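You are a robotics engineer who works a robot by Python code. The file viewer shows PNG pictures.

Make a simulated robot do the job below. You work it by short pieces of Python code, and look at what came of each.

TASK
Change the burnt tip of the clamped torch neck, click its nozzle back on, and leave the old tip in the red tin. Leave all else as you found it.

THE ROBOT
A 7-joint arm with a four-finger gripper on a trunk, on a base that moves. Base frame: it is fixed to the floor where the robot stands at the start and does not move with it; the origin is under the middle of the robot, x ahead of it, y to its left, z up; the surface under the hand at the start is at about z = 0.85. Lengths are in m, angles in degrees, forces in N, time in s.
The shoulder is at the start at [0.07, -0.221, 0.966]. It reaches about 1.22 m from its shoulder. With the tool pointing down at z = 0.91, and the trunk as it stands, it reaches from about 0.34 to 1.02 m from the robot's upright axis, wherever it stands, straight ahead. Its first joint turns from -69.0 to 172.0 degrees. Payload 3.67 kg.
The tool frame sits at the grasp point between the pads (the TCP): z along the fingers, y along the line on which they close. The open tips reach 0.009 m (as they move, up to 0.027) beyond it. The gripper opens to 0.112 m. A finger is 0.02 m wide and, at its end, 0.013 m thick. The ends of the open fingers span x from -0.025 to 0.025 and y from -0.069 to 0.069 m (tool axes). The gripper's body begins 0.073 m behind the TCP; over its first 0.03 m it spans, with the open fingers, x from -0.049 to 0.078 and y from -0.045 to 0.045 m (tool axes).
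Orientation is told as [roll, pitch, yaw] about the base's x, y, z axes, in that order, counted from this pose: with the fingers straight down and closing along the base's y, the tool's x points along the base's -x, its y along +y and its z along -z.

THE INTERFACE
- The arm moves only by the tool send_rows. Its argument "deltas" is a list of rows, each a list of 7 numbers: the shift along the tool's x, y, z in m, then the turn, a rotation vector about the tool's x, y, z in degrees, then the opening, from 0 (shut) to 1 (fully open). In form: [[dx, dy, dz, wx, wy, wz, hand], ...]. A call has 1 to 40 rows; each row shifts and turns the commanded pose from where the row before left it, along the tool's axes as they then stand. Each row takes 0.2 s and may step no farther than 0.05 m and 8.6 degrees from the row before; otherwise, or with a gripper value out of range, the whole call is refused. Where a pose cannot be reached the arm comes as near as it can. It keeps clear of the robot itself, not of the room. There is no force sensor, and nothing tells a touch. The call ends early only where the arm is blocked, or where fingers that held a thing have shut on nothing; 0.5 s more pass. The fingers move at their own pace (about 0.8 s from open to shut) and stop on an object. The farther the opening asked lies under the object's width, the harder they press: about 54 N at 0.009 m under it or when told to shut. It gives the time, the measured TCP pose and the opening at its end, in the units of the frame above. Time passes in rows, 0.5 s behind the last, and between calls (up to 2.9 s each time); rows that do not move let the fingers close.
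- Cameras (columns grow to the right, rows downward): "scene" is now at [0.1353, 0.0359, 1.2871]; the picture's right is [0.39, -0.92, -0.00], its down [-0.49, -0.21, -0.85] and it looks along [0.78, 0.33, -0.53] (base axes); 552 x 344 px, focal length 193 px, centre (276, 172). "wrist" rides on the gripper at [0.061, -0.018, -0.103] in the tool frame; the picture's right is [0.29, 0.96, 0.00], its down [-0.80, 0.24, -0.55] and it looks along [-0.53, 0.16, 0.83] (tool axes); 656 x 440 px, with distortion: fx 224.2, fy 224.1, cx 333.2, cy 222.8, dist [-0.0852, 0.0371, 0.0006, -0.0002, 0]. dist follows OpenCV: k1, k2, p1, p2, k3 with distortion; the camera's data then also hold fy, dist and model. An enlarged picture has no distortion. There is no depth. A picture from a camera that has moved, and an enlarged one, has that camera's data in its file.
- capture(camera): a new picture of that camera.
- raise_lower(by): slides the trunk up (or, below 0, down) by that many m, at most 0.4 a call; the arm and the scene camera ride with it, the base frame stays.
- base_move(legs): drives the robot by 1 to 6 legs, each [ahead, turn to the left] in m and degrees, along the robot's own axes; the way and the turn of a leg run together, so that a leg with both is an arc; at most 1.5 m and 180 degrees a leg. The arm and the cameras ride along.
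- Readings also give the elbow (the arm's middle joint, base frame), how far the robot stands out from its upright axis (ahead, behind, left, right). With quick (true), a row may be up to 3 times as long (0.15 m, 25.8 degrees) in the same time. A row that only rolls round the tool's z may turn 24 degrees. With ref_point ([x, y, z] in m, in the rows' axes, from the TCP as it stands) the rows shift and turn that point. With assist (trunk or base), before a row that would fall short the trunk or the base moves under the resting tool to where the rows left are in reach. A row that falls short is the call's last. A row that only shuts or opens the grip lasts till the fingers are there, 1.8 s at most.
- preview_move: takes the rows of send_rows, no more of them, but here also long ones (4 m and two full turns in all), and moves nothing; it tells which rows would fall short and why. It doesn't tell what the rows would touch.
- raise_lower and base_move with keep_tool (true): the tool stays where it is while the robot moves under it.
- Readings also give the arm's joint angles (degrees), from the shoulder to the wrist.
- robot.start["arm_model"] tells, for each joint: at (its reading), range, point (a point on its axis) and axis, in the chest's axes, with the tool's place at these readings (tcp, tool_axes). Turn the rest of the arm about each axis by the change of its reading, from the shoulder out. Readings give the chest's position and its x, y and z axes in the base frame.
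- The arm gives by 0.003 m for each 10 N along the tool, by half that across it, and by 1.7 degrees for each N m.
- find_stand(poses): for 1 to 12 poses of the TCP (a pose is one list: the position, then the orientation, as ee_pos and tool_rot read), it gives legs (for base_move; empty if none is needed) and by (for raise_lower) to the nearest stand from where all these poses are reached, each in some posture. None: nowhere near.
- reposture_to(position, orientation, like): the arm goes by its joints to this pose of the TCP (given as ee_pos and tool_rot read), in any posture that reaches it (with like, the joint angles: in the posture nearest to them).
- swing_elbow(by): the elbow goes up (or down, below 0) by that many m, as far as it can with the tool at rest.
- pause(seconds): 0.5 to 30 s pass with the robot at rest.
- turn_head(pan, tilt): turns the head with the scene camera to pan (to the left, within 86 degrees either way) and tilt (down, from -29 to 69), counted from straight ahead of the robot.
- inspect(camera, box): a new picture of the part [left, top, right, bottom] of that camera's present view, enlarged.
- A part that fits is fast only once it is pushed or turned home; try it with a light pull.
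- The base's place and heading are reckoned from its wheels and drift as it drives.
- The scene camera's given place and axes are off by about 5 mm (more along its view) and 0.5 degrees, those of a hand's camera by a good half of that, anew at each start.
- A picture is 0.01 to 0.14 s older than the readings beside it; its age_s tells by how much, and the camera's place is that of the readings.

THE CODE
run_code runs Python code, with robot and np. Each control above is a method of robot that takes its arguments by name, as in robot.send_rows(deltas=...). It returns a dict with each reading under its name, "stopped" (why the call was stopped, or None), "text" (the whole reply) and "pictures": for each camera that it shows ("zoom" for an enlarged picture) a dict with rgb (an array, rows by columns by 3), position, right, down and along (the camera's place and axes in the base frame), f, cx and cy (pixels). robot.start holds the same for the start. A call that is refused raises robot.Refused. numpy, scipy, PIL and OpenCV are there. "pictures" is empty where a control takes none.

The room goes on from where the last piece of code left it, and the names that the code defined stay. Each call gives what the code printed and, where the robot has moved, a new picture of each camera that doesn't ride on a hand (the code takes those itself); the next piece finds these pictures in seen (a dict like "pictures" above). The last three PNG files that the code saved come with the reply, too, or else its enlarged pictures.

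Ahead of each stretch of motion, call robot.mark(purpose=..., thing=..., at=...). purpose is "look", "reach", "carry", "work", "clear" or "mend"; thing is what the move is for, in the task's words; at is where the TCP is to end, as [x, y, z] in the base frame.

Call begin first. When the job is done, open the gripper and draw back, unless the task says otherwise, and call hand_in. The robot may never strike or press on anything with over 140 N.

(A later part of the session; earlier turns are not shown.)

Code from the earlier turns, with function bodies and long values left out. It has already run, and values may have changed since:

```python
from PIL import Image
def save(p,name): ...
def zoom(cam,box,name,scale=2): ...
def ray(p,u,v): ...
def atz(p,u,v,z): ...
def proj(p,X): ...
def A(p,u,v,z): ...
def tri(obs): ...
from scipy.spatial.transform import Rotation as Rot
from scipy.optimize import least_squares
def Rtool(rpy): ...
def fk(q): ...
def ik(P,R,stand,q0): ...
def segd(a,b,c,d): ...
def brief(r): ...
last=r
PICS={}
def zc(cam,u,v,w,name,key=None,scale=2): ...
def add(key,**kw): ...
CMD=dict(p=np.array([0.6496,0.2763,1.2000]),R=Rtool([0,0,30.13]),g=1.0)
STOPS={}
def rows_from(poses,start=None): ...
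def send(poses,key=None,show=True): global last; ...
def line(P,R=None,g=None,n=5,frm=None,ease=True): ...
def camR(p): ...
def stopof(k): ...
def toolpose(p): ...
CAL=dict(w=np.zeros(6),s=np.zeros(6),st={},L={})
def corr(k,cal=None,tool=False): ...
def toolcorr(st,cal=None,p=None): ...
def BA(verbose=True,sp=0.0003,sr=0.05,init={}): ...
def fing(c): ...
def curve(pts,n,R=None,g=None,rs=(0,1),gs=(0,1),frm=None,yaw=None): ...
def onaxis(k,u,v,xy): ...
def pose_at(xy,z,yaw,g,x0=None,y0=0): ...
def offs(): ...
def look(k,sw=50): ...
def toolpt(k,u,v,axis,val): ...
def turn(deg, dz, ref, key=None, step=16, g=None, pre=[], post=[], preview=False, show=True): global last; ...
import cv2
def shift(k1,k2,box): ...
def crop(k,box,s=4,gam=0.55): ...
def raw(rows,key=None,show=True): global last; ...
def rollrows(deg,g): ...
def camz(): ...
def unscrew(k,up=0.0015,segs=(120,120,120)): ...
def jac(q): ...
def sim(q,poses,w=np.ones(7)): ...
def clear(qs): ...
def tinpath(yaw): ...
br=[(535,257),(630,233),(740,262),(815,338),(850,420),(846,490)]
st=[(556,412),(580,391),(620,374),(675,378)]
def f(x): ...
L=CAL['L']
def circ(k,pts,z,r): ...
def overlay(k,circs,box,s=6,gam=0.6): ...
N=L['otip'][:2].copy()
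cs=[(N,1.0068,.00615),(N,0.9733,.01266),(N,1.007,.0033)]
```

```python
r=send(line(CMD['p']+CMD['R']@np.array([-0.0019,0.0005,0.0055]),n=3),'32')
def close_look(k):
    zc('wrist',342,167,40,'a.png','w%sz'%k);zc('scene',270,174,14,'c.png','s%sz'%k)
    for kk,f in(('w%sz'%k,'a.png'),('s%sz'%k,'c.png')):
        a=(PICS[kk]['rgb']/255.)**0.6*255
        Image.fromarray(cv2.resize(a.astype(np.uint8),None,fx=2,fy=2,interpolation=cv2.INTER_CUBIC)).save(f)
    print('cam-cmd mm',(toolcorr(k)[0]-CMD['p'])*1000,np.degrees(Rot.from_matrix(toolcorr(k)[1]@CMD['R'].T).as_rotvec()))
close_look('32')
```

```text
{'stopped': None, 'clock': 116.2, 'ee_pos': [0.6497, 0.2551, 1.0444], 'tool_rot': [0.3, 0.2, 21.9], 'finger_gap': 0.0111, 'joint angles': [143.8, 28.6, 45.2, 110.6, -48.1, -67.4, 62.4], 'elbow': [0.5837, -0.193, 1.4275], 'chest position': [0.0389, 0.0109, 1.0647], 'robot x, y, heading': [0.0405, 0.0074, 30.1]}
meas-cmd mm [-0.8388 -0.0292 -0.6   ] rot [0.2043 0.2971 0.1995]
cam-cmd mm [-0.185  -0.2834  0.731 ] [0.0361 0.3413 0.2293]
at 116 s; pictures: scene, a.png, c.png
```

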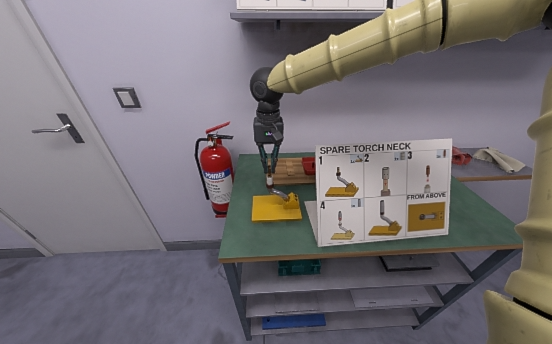

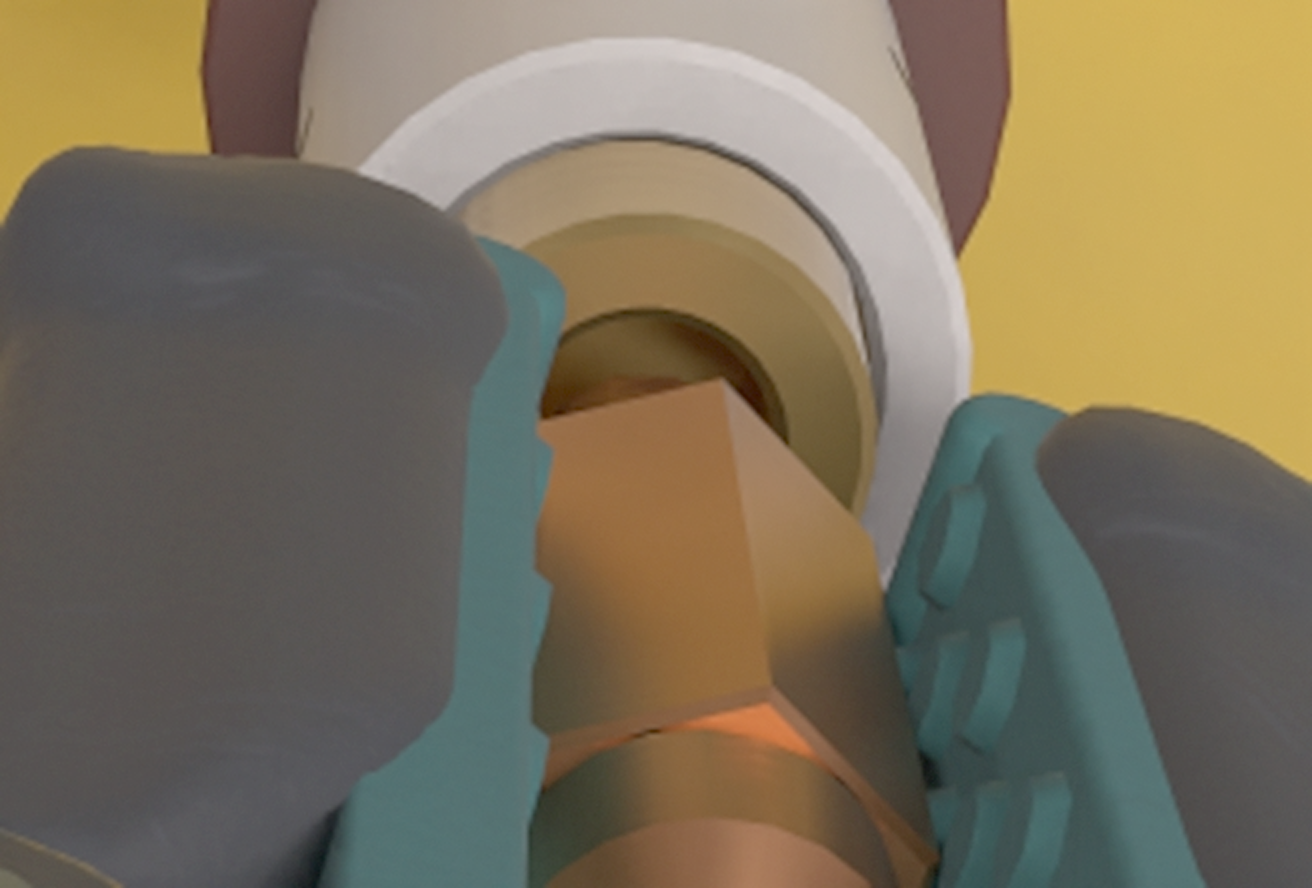

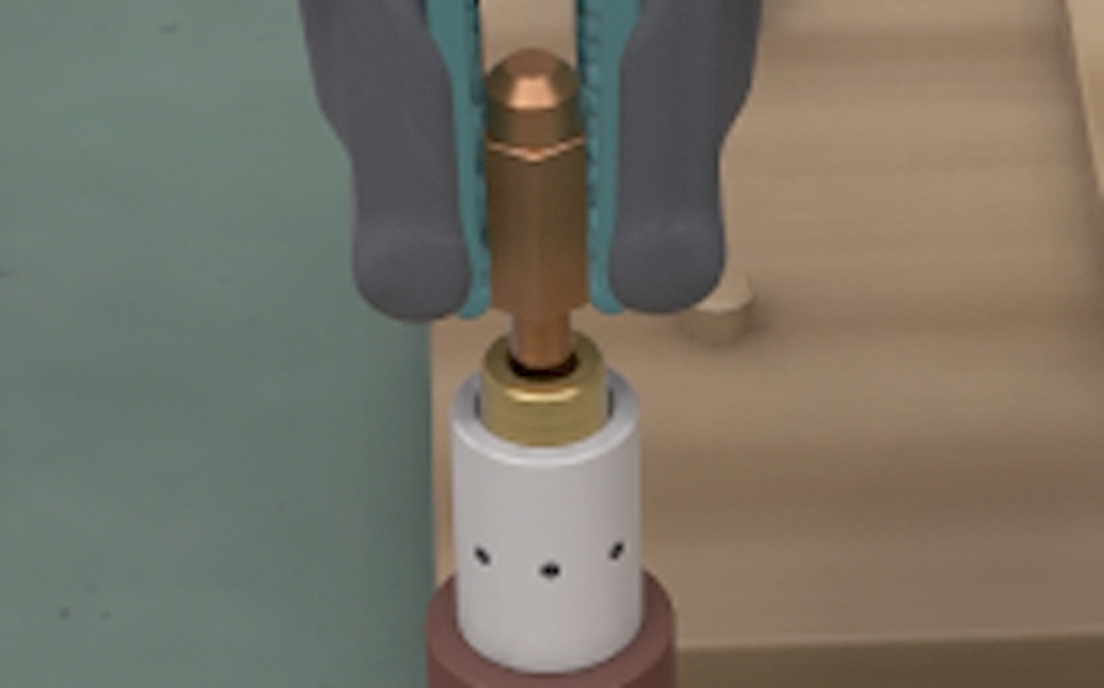

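```python
def rimfit(k,br,ho,st,hs,ss,z0):
    qs=corr('s%sz'%k,tool=True);w='w%sz'%k
    def f(x):
        Hc,Sc,o,rb,rh=x[:3],x[3:6],x[6:8],x[8],x[9]
        res=[(np.linalg.norm((toolpt(w,u,v,2,Hc[2]+0.0004)-Hc)[:2])-rb)/5e-5 for u,v in br]
        res+=[(np.linalg.norm((toolpt(w,u,v,2,Hc[2])-Hc)[:2])-rh)/5e-5 for u,v in ho]
        res+=[(np.linalg.norm((toolpt(w,u,v,2,Sc[2])-Sc)[:2])-0.00285)/7e-5 for u,v in st]
        res+=list((proj(qs,Hc)*2+o*1e4-hs)/1.)+list((proj(qs,Sc)*2+o*1e4-ss)/1.5)
        res+=[(Sc[2]-z0)/0.0003,(rb-0.0061)/1e-4,(rh-0.0034)/2e-4]
        return res
    s=least_squares(f,[.016,0,.04,.016,0,.038,0,0,.0061,.0034],x_scale=1e-3);print(s.x*1000,s.cost);print('hole-stud mm',(s.x[:3]-s.x[3:6])*1000);return s.x
x=rimfit('32',[(522,248),(650,212),(770,248),(843,325),(874,420),(860,520)],[(562,335),(650,306),(730,332),(775,385),(789,440)],st,[543.5,361],[541.5,351.5],0.0367)
```

```text
[16.6813  0.054  37.3331 16.1307  0.0945 36.6439 -0.3234  0.8182  6.1537
  3.824 ] 5.667883558091857
hole-stud mm [ 0.5506 -0.0404  0.6892]
at 116 s; pictures: none, as the robot has not moved
```

```python
r=raw([[0.0004,-0.0001,0.0003,0,0,0,0],[0,0,0.0012,0,0,0,0],[0,0,0.0015,0,0,0,0],[0,0,0.0012,0,0,0,0]],'33')
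close_look('33')
```

```text
{'stopped': None, 'clock': 117.2, 'ee_pos': [0.6495, 0.2555, 1.0409], 'tool_rot': [0.3, 0.1, 21.9], 'finger_gap': 0.0111, 'joint angles': [143.8, 28.5, 45.0, 111.0, -48.4, -67.0, 62.6], 'elbow': [0.5807, -0.1914, 1.4276], 'chest position': [0.0391, 0.0108, 1.0647], 'robot x, y, heading': [0.0405, 0.0074, 30.1]}
meas-cmd mm [-0.7041  0.6116  0.1   ] rot [0.2414 0.2043 0.1997]
cam-cmd mm [0.6223 0.9773 0.3852] [0.1762 0.1588 0.3081]
at 117 s; pictures: scene, a.png, c.png
```

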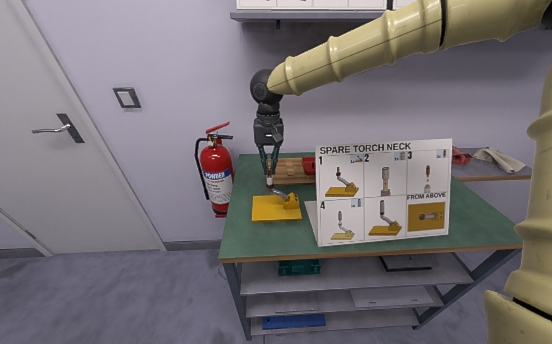

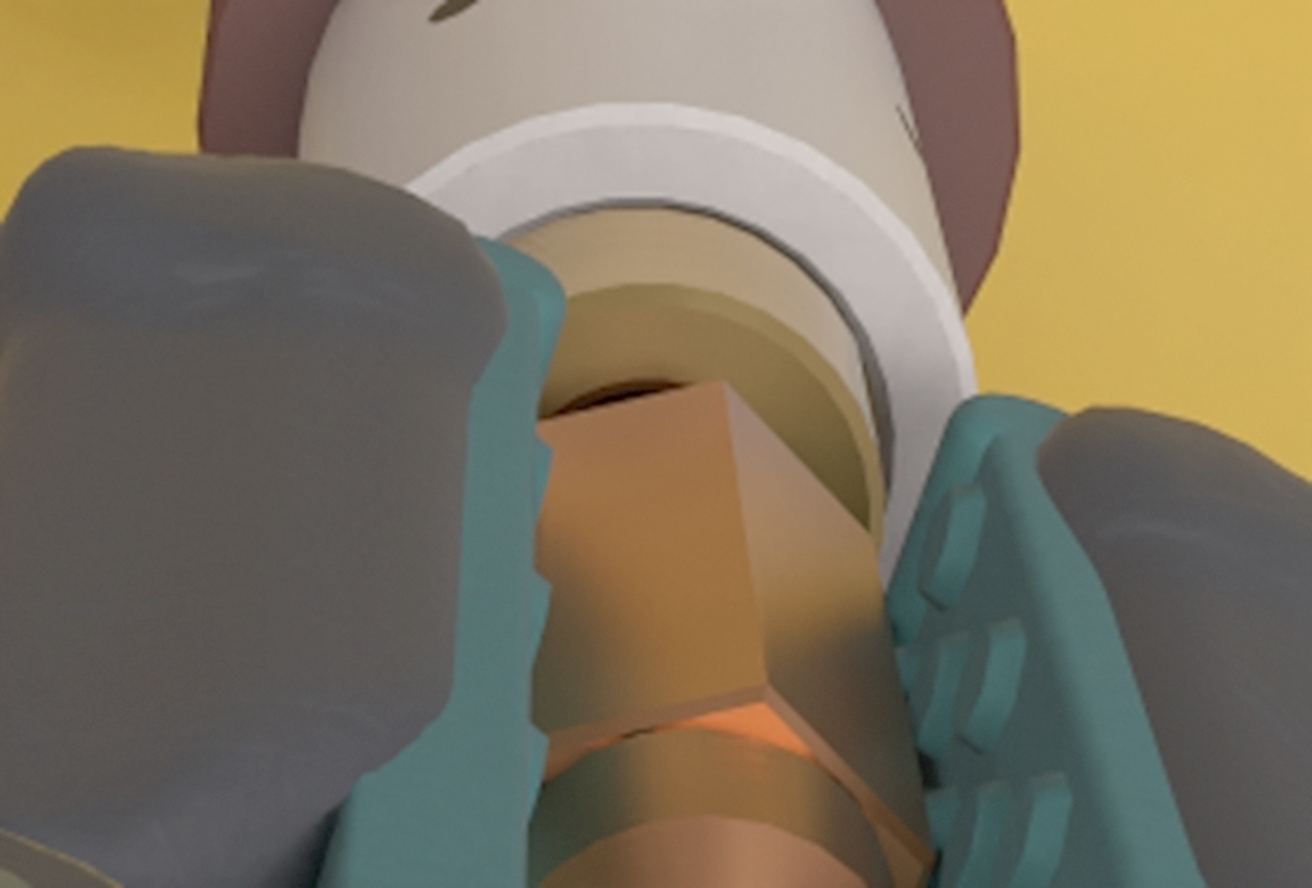

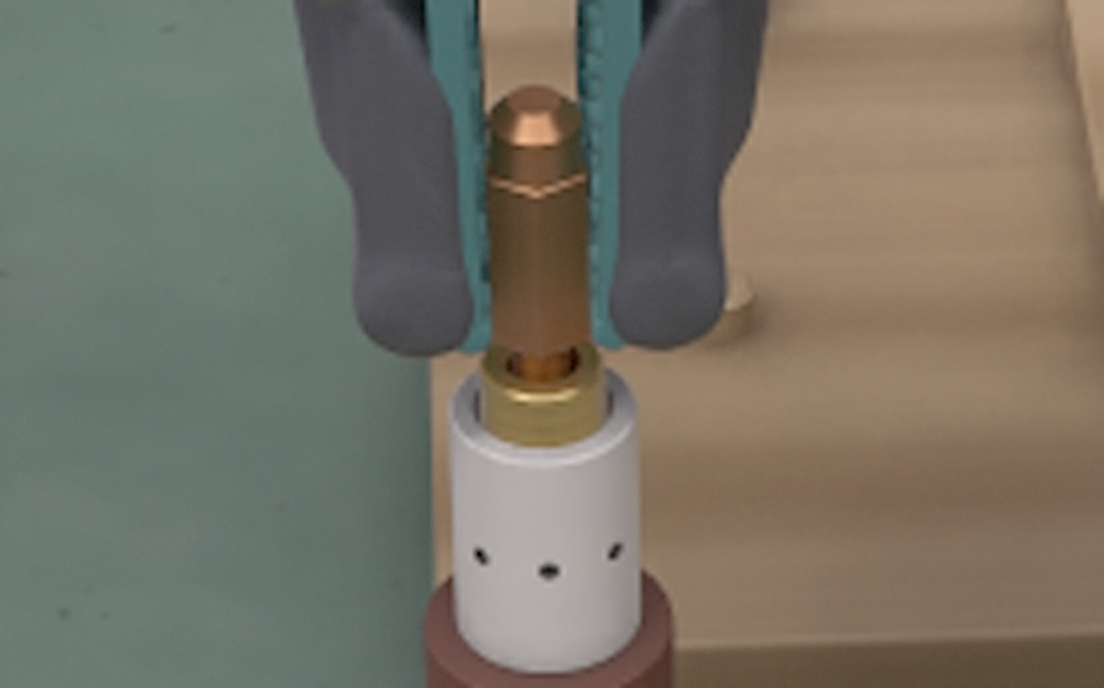

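```python
REF=[0.0161,0.0001,0.02]
robot.mark(purpose='work',thing='new tip',at=[0.632,0.233,1.037])
r=turn(-119,-0.0005,REF,'34',step=8.5,pre=[[0,0,0.0015,0,0,0,0]])
close_look('34')
zc('wrist',335,185,130,'b.png','w34t');
```

```text
{'stopped': None, 'clock': 120.7, 'ee_pos': [0.6311, 0.2327, 1.0405], 'tool_rot': [0.1, 0.1, -97.4], 'finger_gap': 0.0111, 'joint angles': [160.1, 9.3, 21.2, 115.0, -20.2, -50.7, 157.8], 'elbow': [0.426, -0.1051, 1.5386], 'chest position': [0.0385, 0.0094, 1.0653], 'robot x, y, heading': [0.0405, 0.0074, 30.1]}
meas-cmd mm [-1.9632 -0.3716  1.7   ] rot [ 0.0864 -0.112  -0.1001]
cam-cmd mm [-0.2322 -0.3328  1.0271] [ 0.0979 -0.1842 -0.0233]
at 121 s; pictures: scene, a.png, c.png, b.png
```

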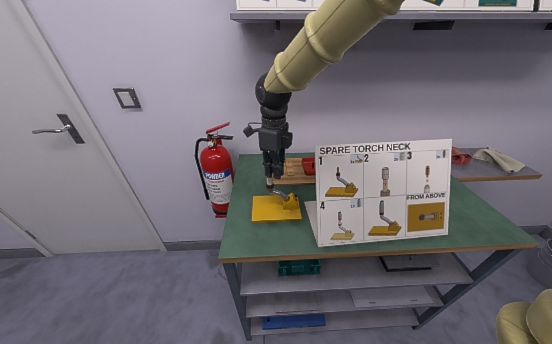

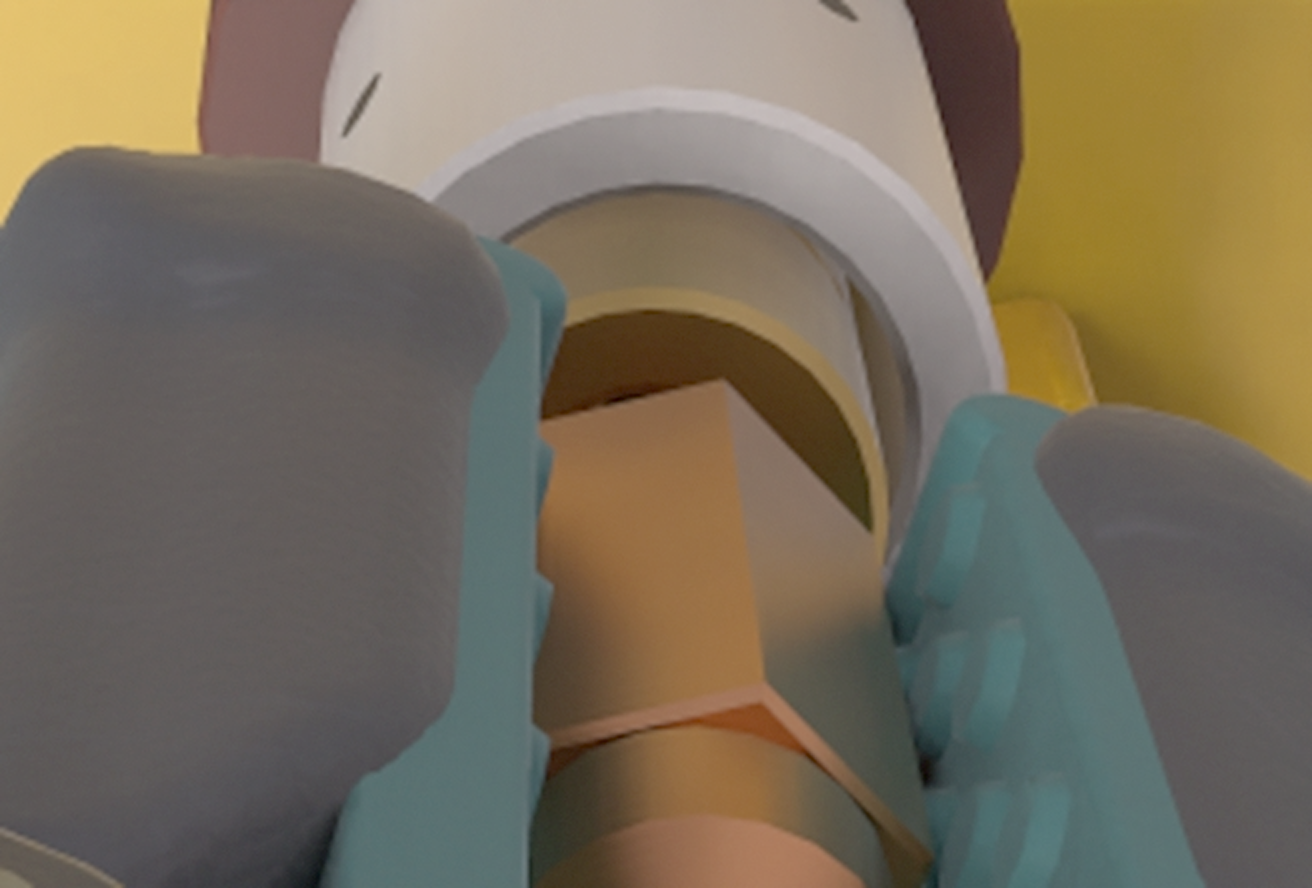

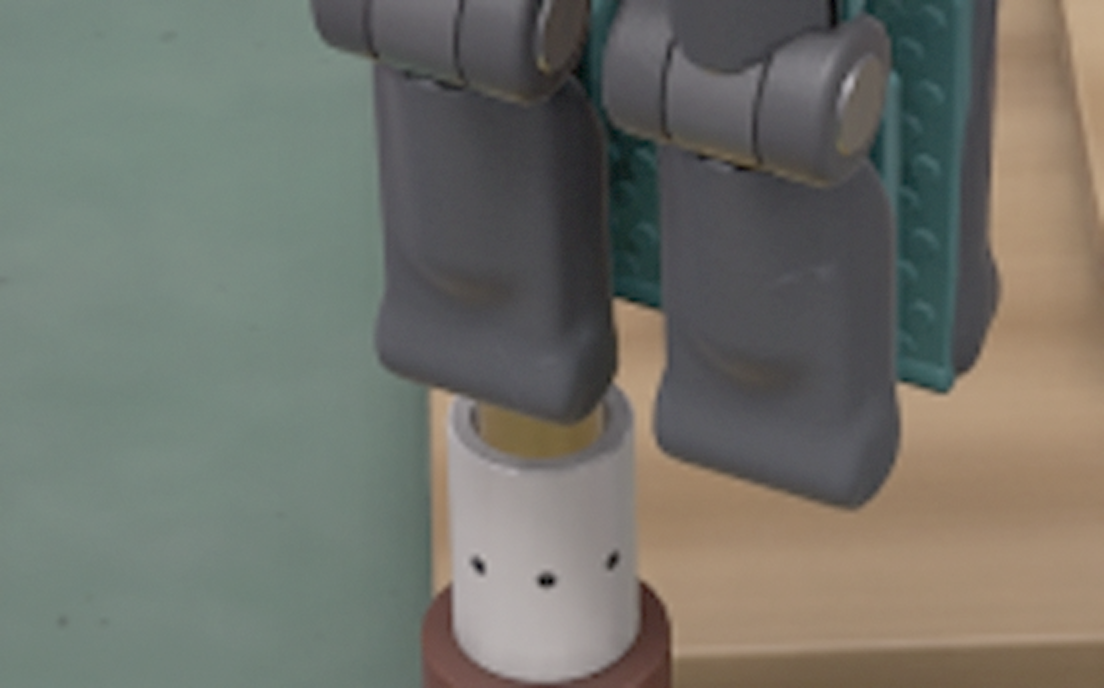

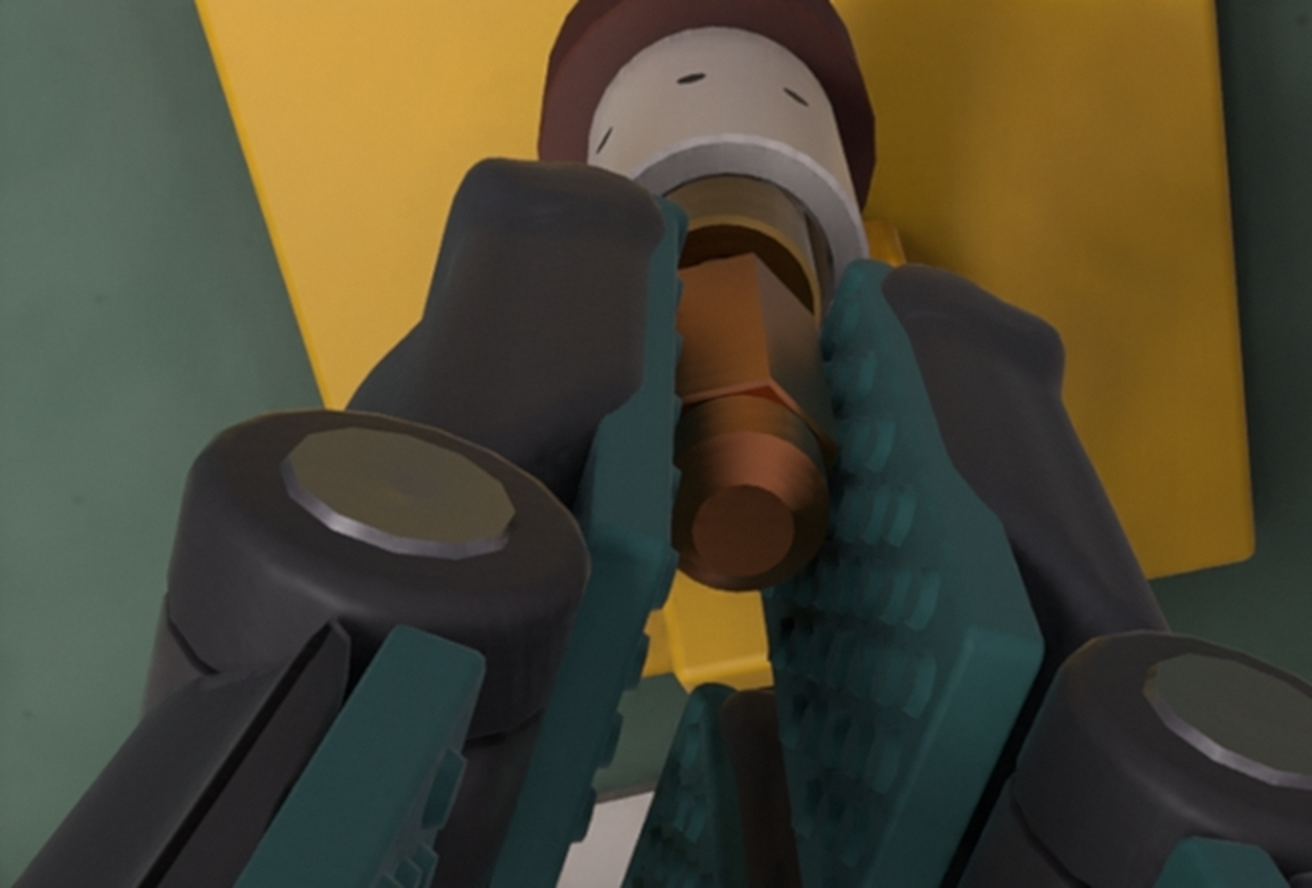

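```python
def windback(k,deg=360,down=0.0):
    rows=[[0,0,0,0,0,0,0.5]]+rollrows(deg,0.5)
    for r_ in rows[1:]: r_[2]=down/(len(rows)-1)
    ps=[];R_=CMD['R']
    for r_ in rows: R_=R_@Rot.from_rotvec(np.radians(r_[3:6])).as_matrix();ps.append((CMD['p'],R_,0))
    qs=sim(last['joint angles'],ps);cl=clear(qs).min(0);print('pred',qs[-1].round(0),cl)
    assert cl[0]>0.095
    r=raw(rows,k)
    zc('wrist',335,185,130,'b.png','w%st'%k)
    print('cam-cmd',(toolcorr(k)[0]-CMD['p'])*1000)
    return r
r=windback('35')
```

```text
pred [ 117.   43.   81.  115.  -68.  -90. -162.] [0.1168 0.2091 1.2432]
{'stopped': None, 'clock': 125.2, 'ee_pos': [0.6319, 0.2323, 1.039], 'tool_rot': [-0.1, 0.1, -97.2], 'finger_gap': 0.0558, 'joint angles': [118.0, 42.5, 79.6, 115.0, -67.8, -89.3, -162.2], 'elbow': [0.6881, -0.247, 1.2529], 'chest position': [0.0385, 0.0098, 1.0649], 'robot x, y, heading': [0.0405, 0.0074, 30.1]}
meas-cmd mm [-1.1632 -0.7716  0.2   ] rot [0.1118 0.0866 0.1001]
cam-cmd [-0.2391  1.1256 -0.8811]
at 125 s; pictures: scene, b.png
```

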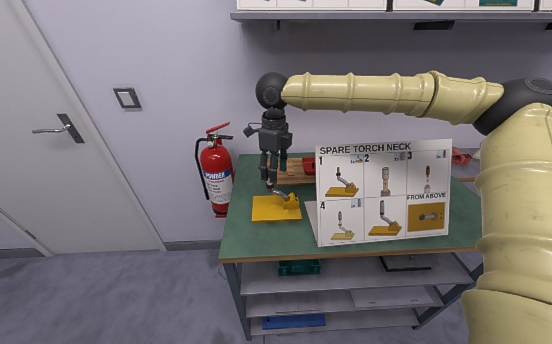

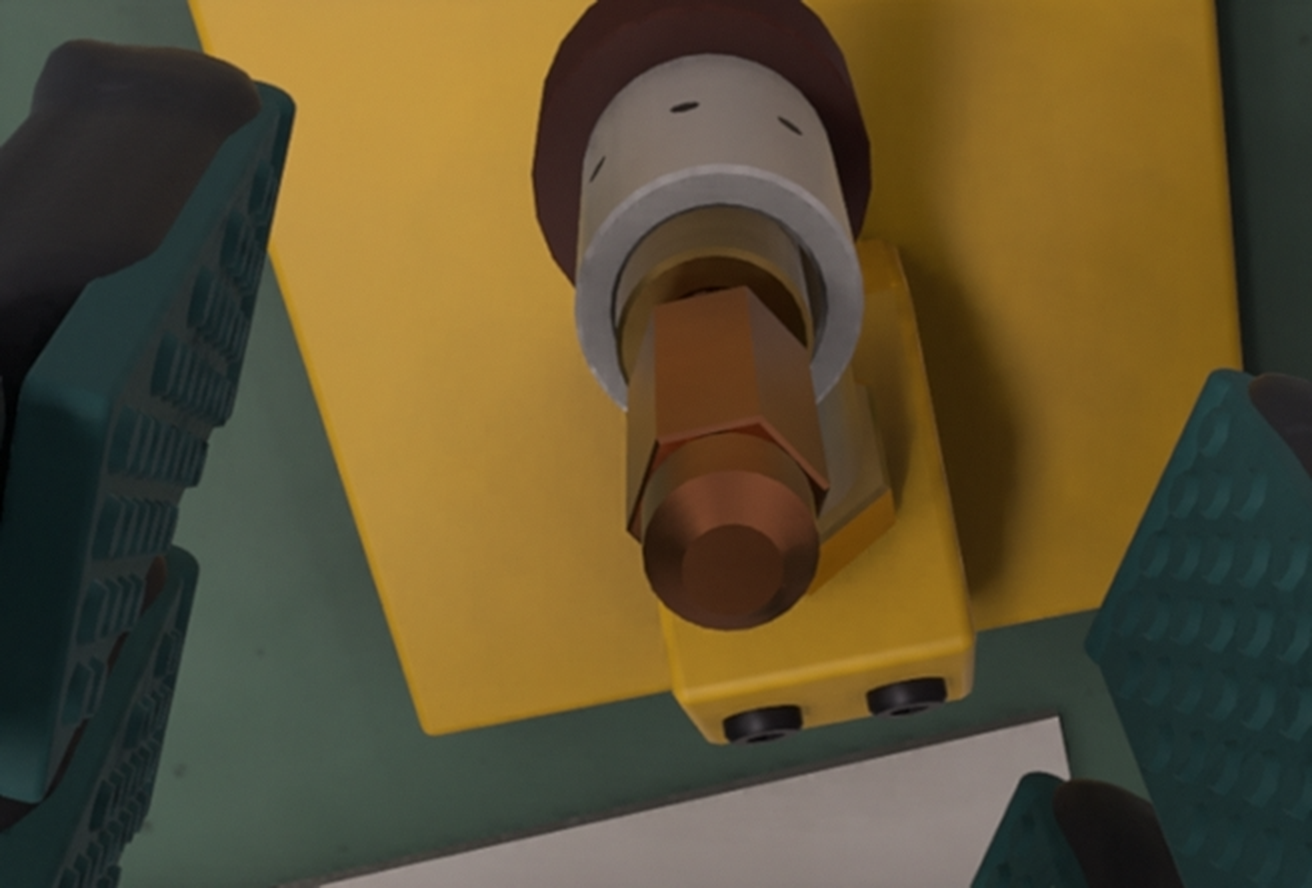

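```python
t=toolpt('w35t',732,571,2,0.0007);print(t)
REF=[float(t[0]),0.0,0.02]
r=raw([[0,0,0,0,0,0,0]],'36'); zc('wrist',335,185,130,'b.png','w36t')
r=turn(-180,-0.0016,REF,step=8.5)
if not r['stopped']: r=turn(-180,-0.0005,REF,'37',step=8.5)
look('37')
```

```text
[0.0145 0.0002 0.0007]
{'stopped': None, 'clock': 126.0, 'ee_pos': [0.6317, 0.2332, 1.038], 'tool_rot': [-0.3, 0.1, -97.0], 'finger_gap': 0.0112, 'joint angles': [118.0, 42.5, 79.5, 115.0, -67.7, -89.4, -162.4], 'elbow': [0.6855, -0.249, 1.2512], 'chest position': [0.0387, 0.0096, 1.0648], 'robot x, y, heading': [0.0405, 0.0074, 30.1]}
meas-cmd mm [-1.3632  0.1284 -0.8   ] rot [0.1366 0.2852 0.3003]
{'stopped': None, 'clock': 131.0, 'ee_pos': [0.636, 0.2647, 1.0383], 'tool_rot': [-0.1, -0.3, 82.5], 'finger_gap': 0.0112, 'joint angles': [136.4, 32.8, 55.6, 111.8, -55.9, -72.9, 9.5], 'elbow': [0.6208, -0.2043, 1.3757], 'chest position': [0.0383, 0.0101, 1.0636], 'robot x, y, heading': [0.0405, 0.0074, 30.1]}
meas-cmd mm [-0.7443  2.8927  1.1   ] rot [ 0.2846 -0.1378 -0.2003]
{'stopped': None, 'clock': 135.8, 'ee_pos': [0.632, 0.2314, 1.038], 'tool_rot': [-0.1, 0.1, -97.0], 'finger_gap': 0.0112, 'joint angles': [160.2, 8.3, 20.2, 115.2, -18.6, -50.0, 156.1], 'elbow': [0.4211, -0.098, 1.5397], 'chest position': [0.0385, 0.0094, 1.0663], 'robot x, y, heading': [0.0405, 0.0074, 30.1]}
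meas-cmd mm [-1.0632 -1.6716  1.3   ] rot [0.1117 0.0868 0.3001]
cam-cmd mm [-1.4286  0.9493  1.0992] [ 0.009  -0.0492  0.2016]
at 136 s; pictures: scene, b.png, a.png, c.png
```

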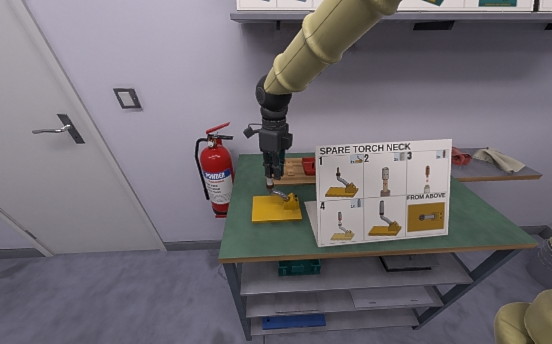

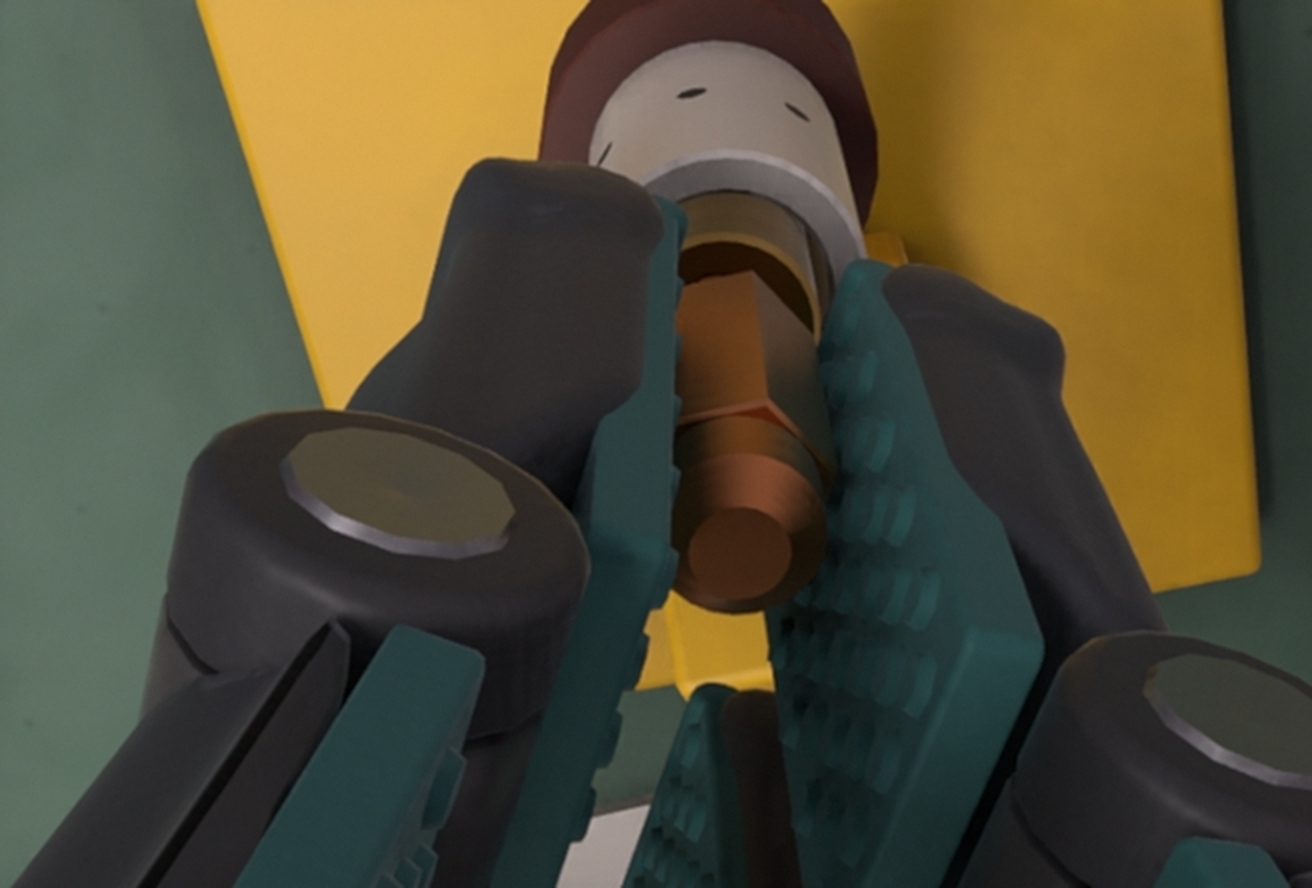

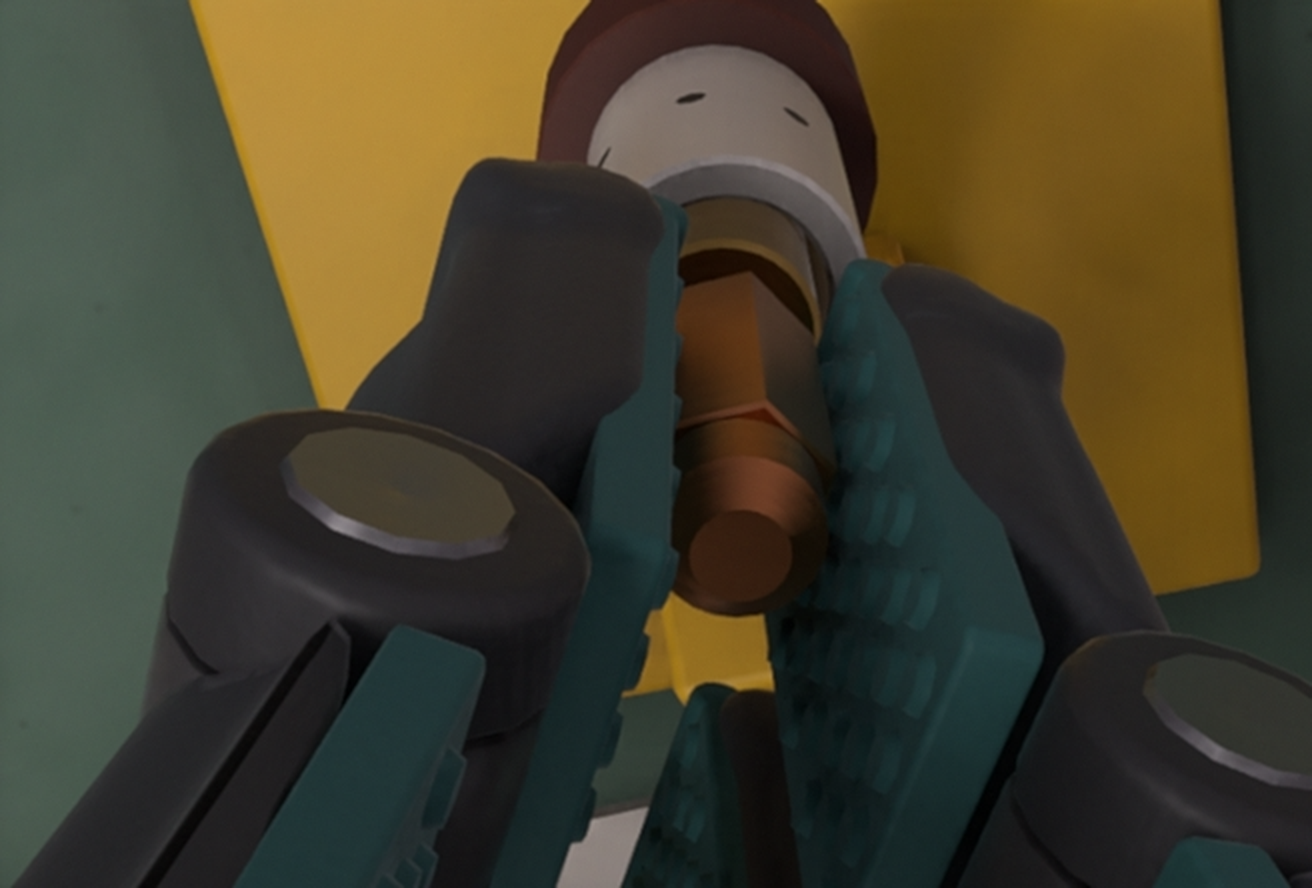

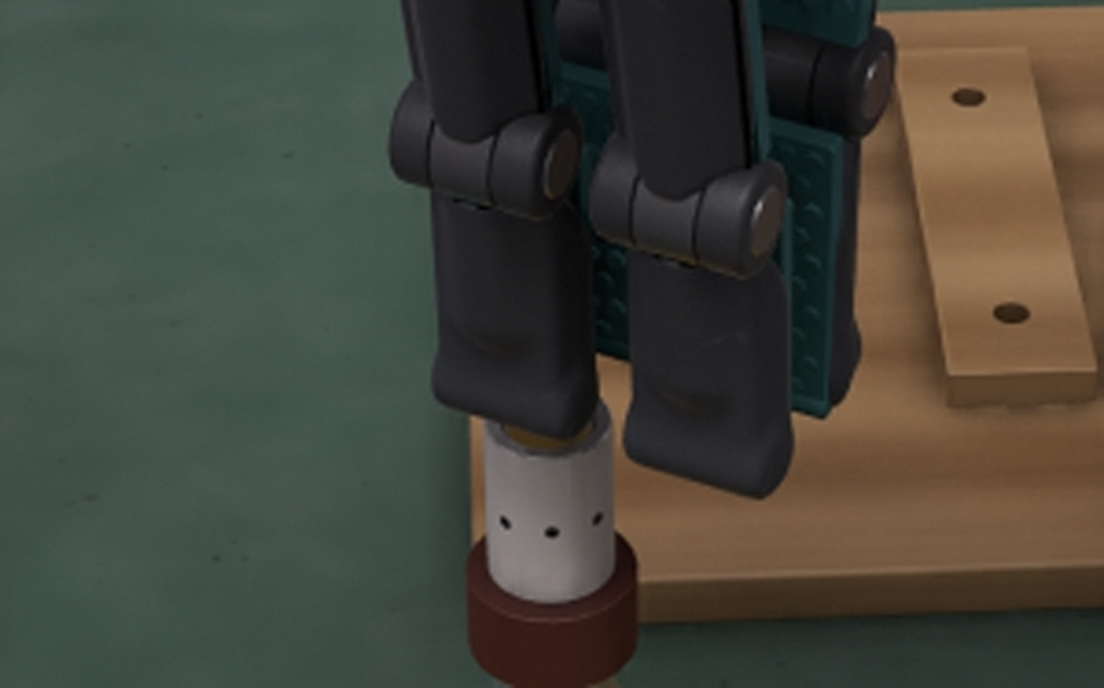

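```python
r=windback('38',down=-0.0020)
r=raw([[0,0,0,0,0,0,0]],'39'); zc('wrist',335,185,130,'b.png','w39t')
d=shift('w36t','w39t',[690,380,830,620]);print(d)
zt=(camz()+r['ee_pos'][2])/2-1.0367
t=toolpt('w39t',740+d[0],553+d[1],2,zt);print(t)
REF=[float(np.clip(t[0],0.0142,0.0162)),0.0,0.02]
r=turn(-180,-0.0012,REF,step=8.5)
if not r['stopped']: r=turn(-180,-0.0005,REF,'40',step=8.5)
look('40')
```

```text
pred [ 117.   43.   80.  115.  -68.  -90. -162.] [0.1168 0.2105 1.2456]
{'stopped': None, 'clock': 140.3, 'ee_pos': [0.6317, 0.2311, 1.04], 'tool_rot': [0.0, 0.2, -97.0], 'finger_gap': 0.056, 'joint angles': [118.5, 42.5, 79.0, 115.0, -67.5, -89.1, -162.7], 'elbow': [0.6826, -0.2434, 1.2529], 'chest position': [0.038, 0.0093, 1.0655], 'robot x, y, heading': [0.0405, 0.0074, 30.1]}
meas-cmd mm [-1.3632 -1.9716  1.3   ] rot [ 0.1984 -0.0249  0.3   ]
cam-cmd [-0.4468 -0.6358  0.1067]
{'stopped': None, 'clock': 141.1, 'ee_pos': [0.6319, 0.2323, 1.0389], 'tool_rot': [-0.1, 0.3, -97.0], 'finger_gap': 0.0111, 'joint angles': [118.5, 42.4, 79.0, 114.9, -67.5, -89.0, -162.7], 'elbow': [0.6826, -0.2434, 1.2529], 'chest position': [0.038, 0.0095, 1.0655], 'robot x, y, heading': [0.0405, 0.0074, 30.1]}
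meas-cmd mm [-1.1632 -0.7716  0.2   ] rot [0.3101 0.0619 0.3003]
[-7.619  10.4622]
[0.0142 0.0004 0.0022]
{'stopped': None, 'clock': 146.1, 'ee_pos': [0.6354, 0.264, 1.038], 'tool_rot': [-0.1, -0.5, 82.7], 'finger_gap': 0.0111, 'joint angles': [137.0, 32.7, 54.7, 112.1, -55.4, -72.0, 9.0], 'elbow': [0.6186, -0.2032, 1.3849], 'chest position': [0.0373, 0.0115, 1.0665], 'robot x, y, heading': [0.0405, 0.0074, 30.1]}
meas-cmd mm [-1.2748  2.7353  0.5   ] rot [ 0.4832 -0.1627 -0.0004]
{'stopped': None, 'clock': 151.1, 'ee_pos': [0.632, 0.2346, 1.0371], 'tool_rot': [0.0, 0.2, -97.1], 'finger_gap': 0.0111, 'joint angles': [160.6, 7.3, 19.5, 115.0, -16.9, -49.9, 154.6], 'elbow': [0.4119, -0.0876, 1.5425], 'chest position': [0.037, 0.0108, 1.064], 'robot x, y, heading': [0.0405, 0.0074, 30.1]}
meas-cmd mm [-1.0632  1.5284  0.1   ] rot [ 0.1984 -0.0251  0.2   ]
cam-cmd mm [-2.1105  1.148   1.5699] [0.116  0.019  0.2388]
at 151 s; pictures: scene, b.png, a.png, c.png
```

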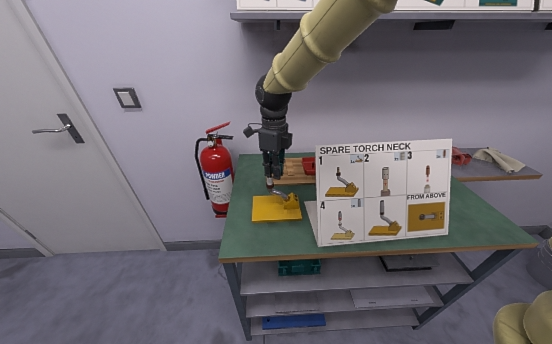

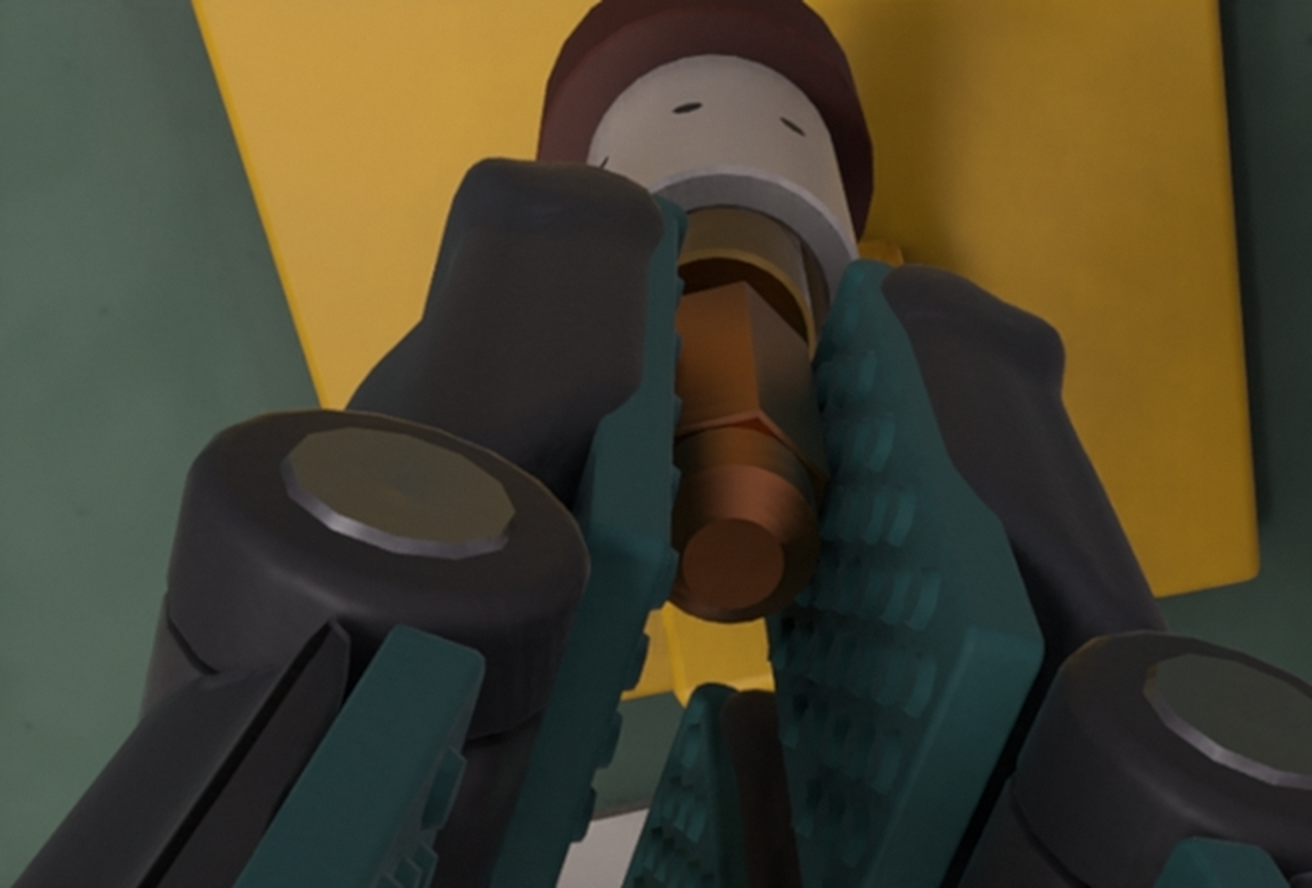

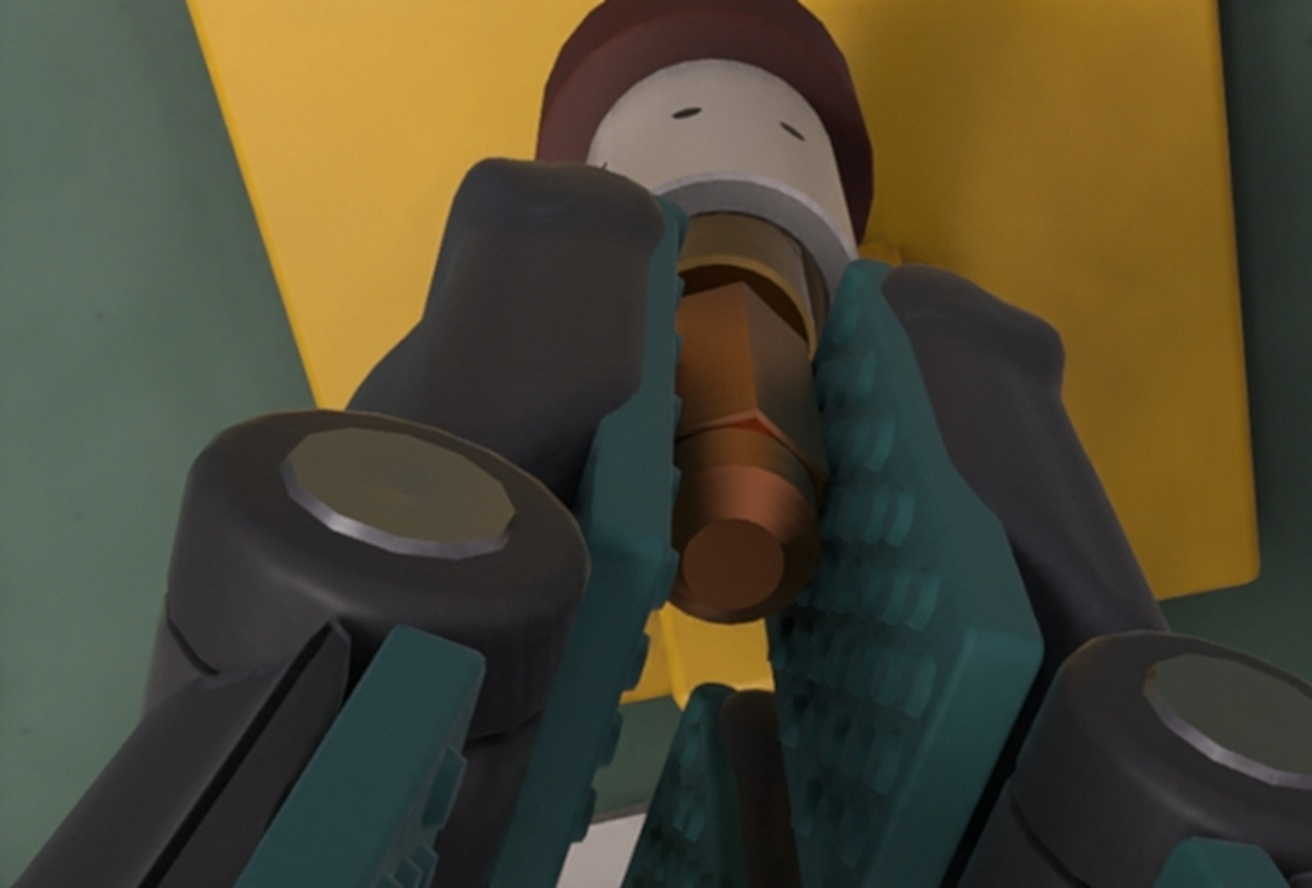

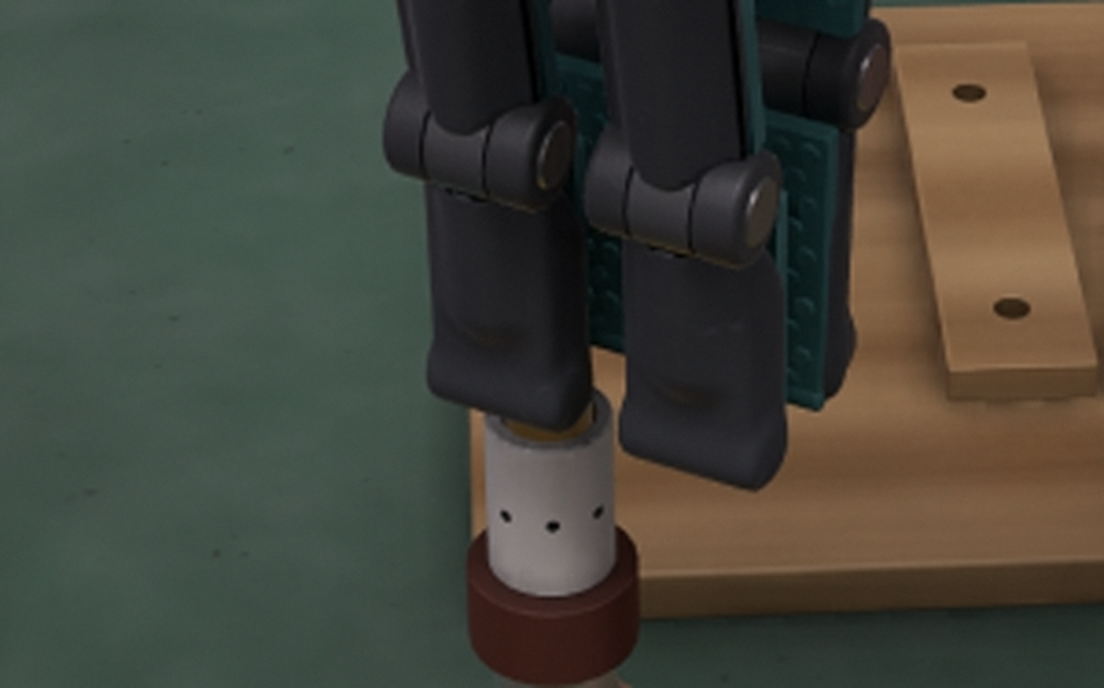

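```python
r=windback('41',down=-0.0008)
r=raw([[0,0,0,0,0,0,0]],'42'); zc('wrist',335,185,130,'b.png','w42t')
d=shift('w36t','w42t',[690,380,830,620]);print(d)
zt=(camz()+r['ee_pos'][2])/2-1.0356
t=toolpt('w42t',740+d[0],553+d[1],2,zt);print(t)
REF=[float(np.clip(t[0]+0.0004,0.0144,0.0162)),0.0,0.02]
r=turn(-240,-0.0014,REF,'43',step=8.5)
look('43',36)
```

```text
pred [ 118.   43.   80.  115.  -68.  -90. -162.] [0.1168 0.2103 1.2481]
{'stopped': None, 'clock': 155.6, 'ee_pos': [0.6331, 0.2339, 1.0368], 'tool_rot': [-0.2, 0.1, -96.7], 'finger_gap': 0.0559, 'joint angles': [118.4, 42.4, 78.8, 115.0, -67.6, -88.8, -163.0], 'elbow': [0.6873, -0.245, 1.2554], 'chest position': [0.0385, 0.0108, 1.0651], 'robot x, y, heading': [0.0405, 0.0074, 30.1]}
meas-cmd mm [ 0.0368  0.8284 -1.    ] rot [0.1236 0.1863 0.6002]
cam-cmd [-0.1719  0.5861 -1.8282]
{'stopped': None, 'clock': 156.4, 'ee_pos': [0.6308, 0.2328, 1.0364], 'tool_rot': [-0.2, 0.1, -97.2], 'finger_gap': 0.0111, 'joint angles': [118.4, 42.5, 78.6, 115.0, -67.6, -88.7, -162.5], 'elbow': [0.6868, -0.244, 1.2535], 'chest position': [0.0381, 0.0109, 1.0651], 'robot x, y, heading': [0.0405, 0.0074, 30.1]}
meas-cmd mm [-2.2632 -0.2716 -1.4   ] rot [0.1244 0.1858 0.1002]
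[-6.0249 18.5771]
[0.0143 0.0004 0.0011]
{'stopped': None, 'clock': 162.8, 'ee_pos': [0.6479, 0.2544, 1.0354], 'tool_rot': [0.2, -0.3, 22.5], 'finger_gap': 0.0111, 'joint angles': [145.7, 26.8, 41.9, 111.7, -46.6, -64.1, 60.8], 'elbow': [0.5682, -0.1837, 1.4415], 'chest position': [0.0384, 0.0104, 1.0646], 'robot x, y, heading': [0.0405, 0.0074, 30.1]}
meas-cmd mm [-0.5647  1.111  -1.    ] rot [ 0.2999 -0.2001 -0.1995]
cam-cmd mm [-0.6714  1.3034 -2.2395] [ 0.3263 -0.151  -0.2756]
at 163 s; pictures: scene, b.png, a.png, c.png
```

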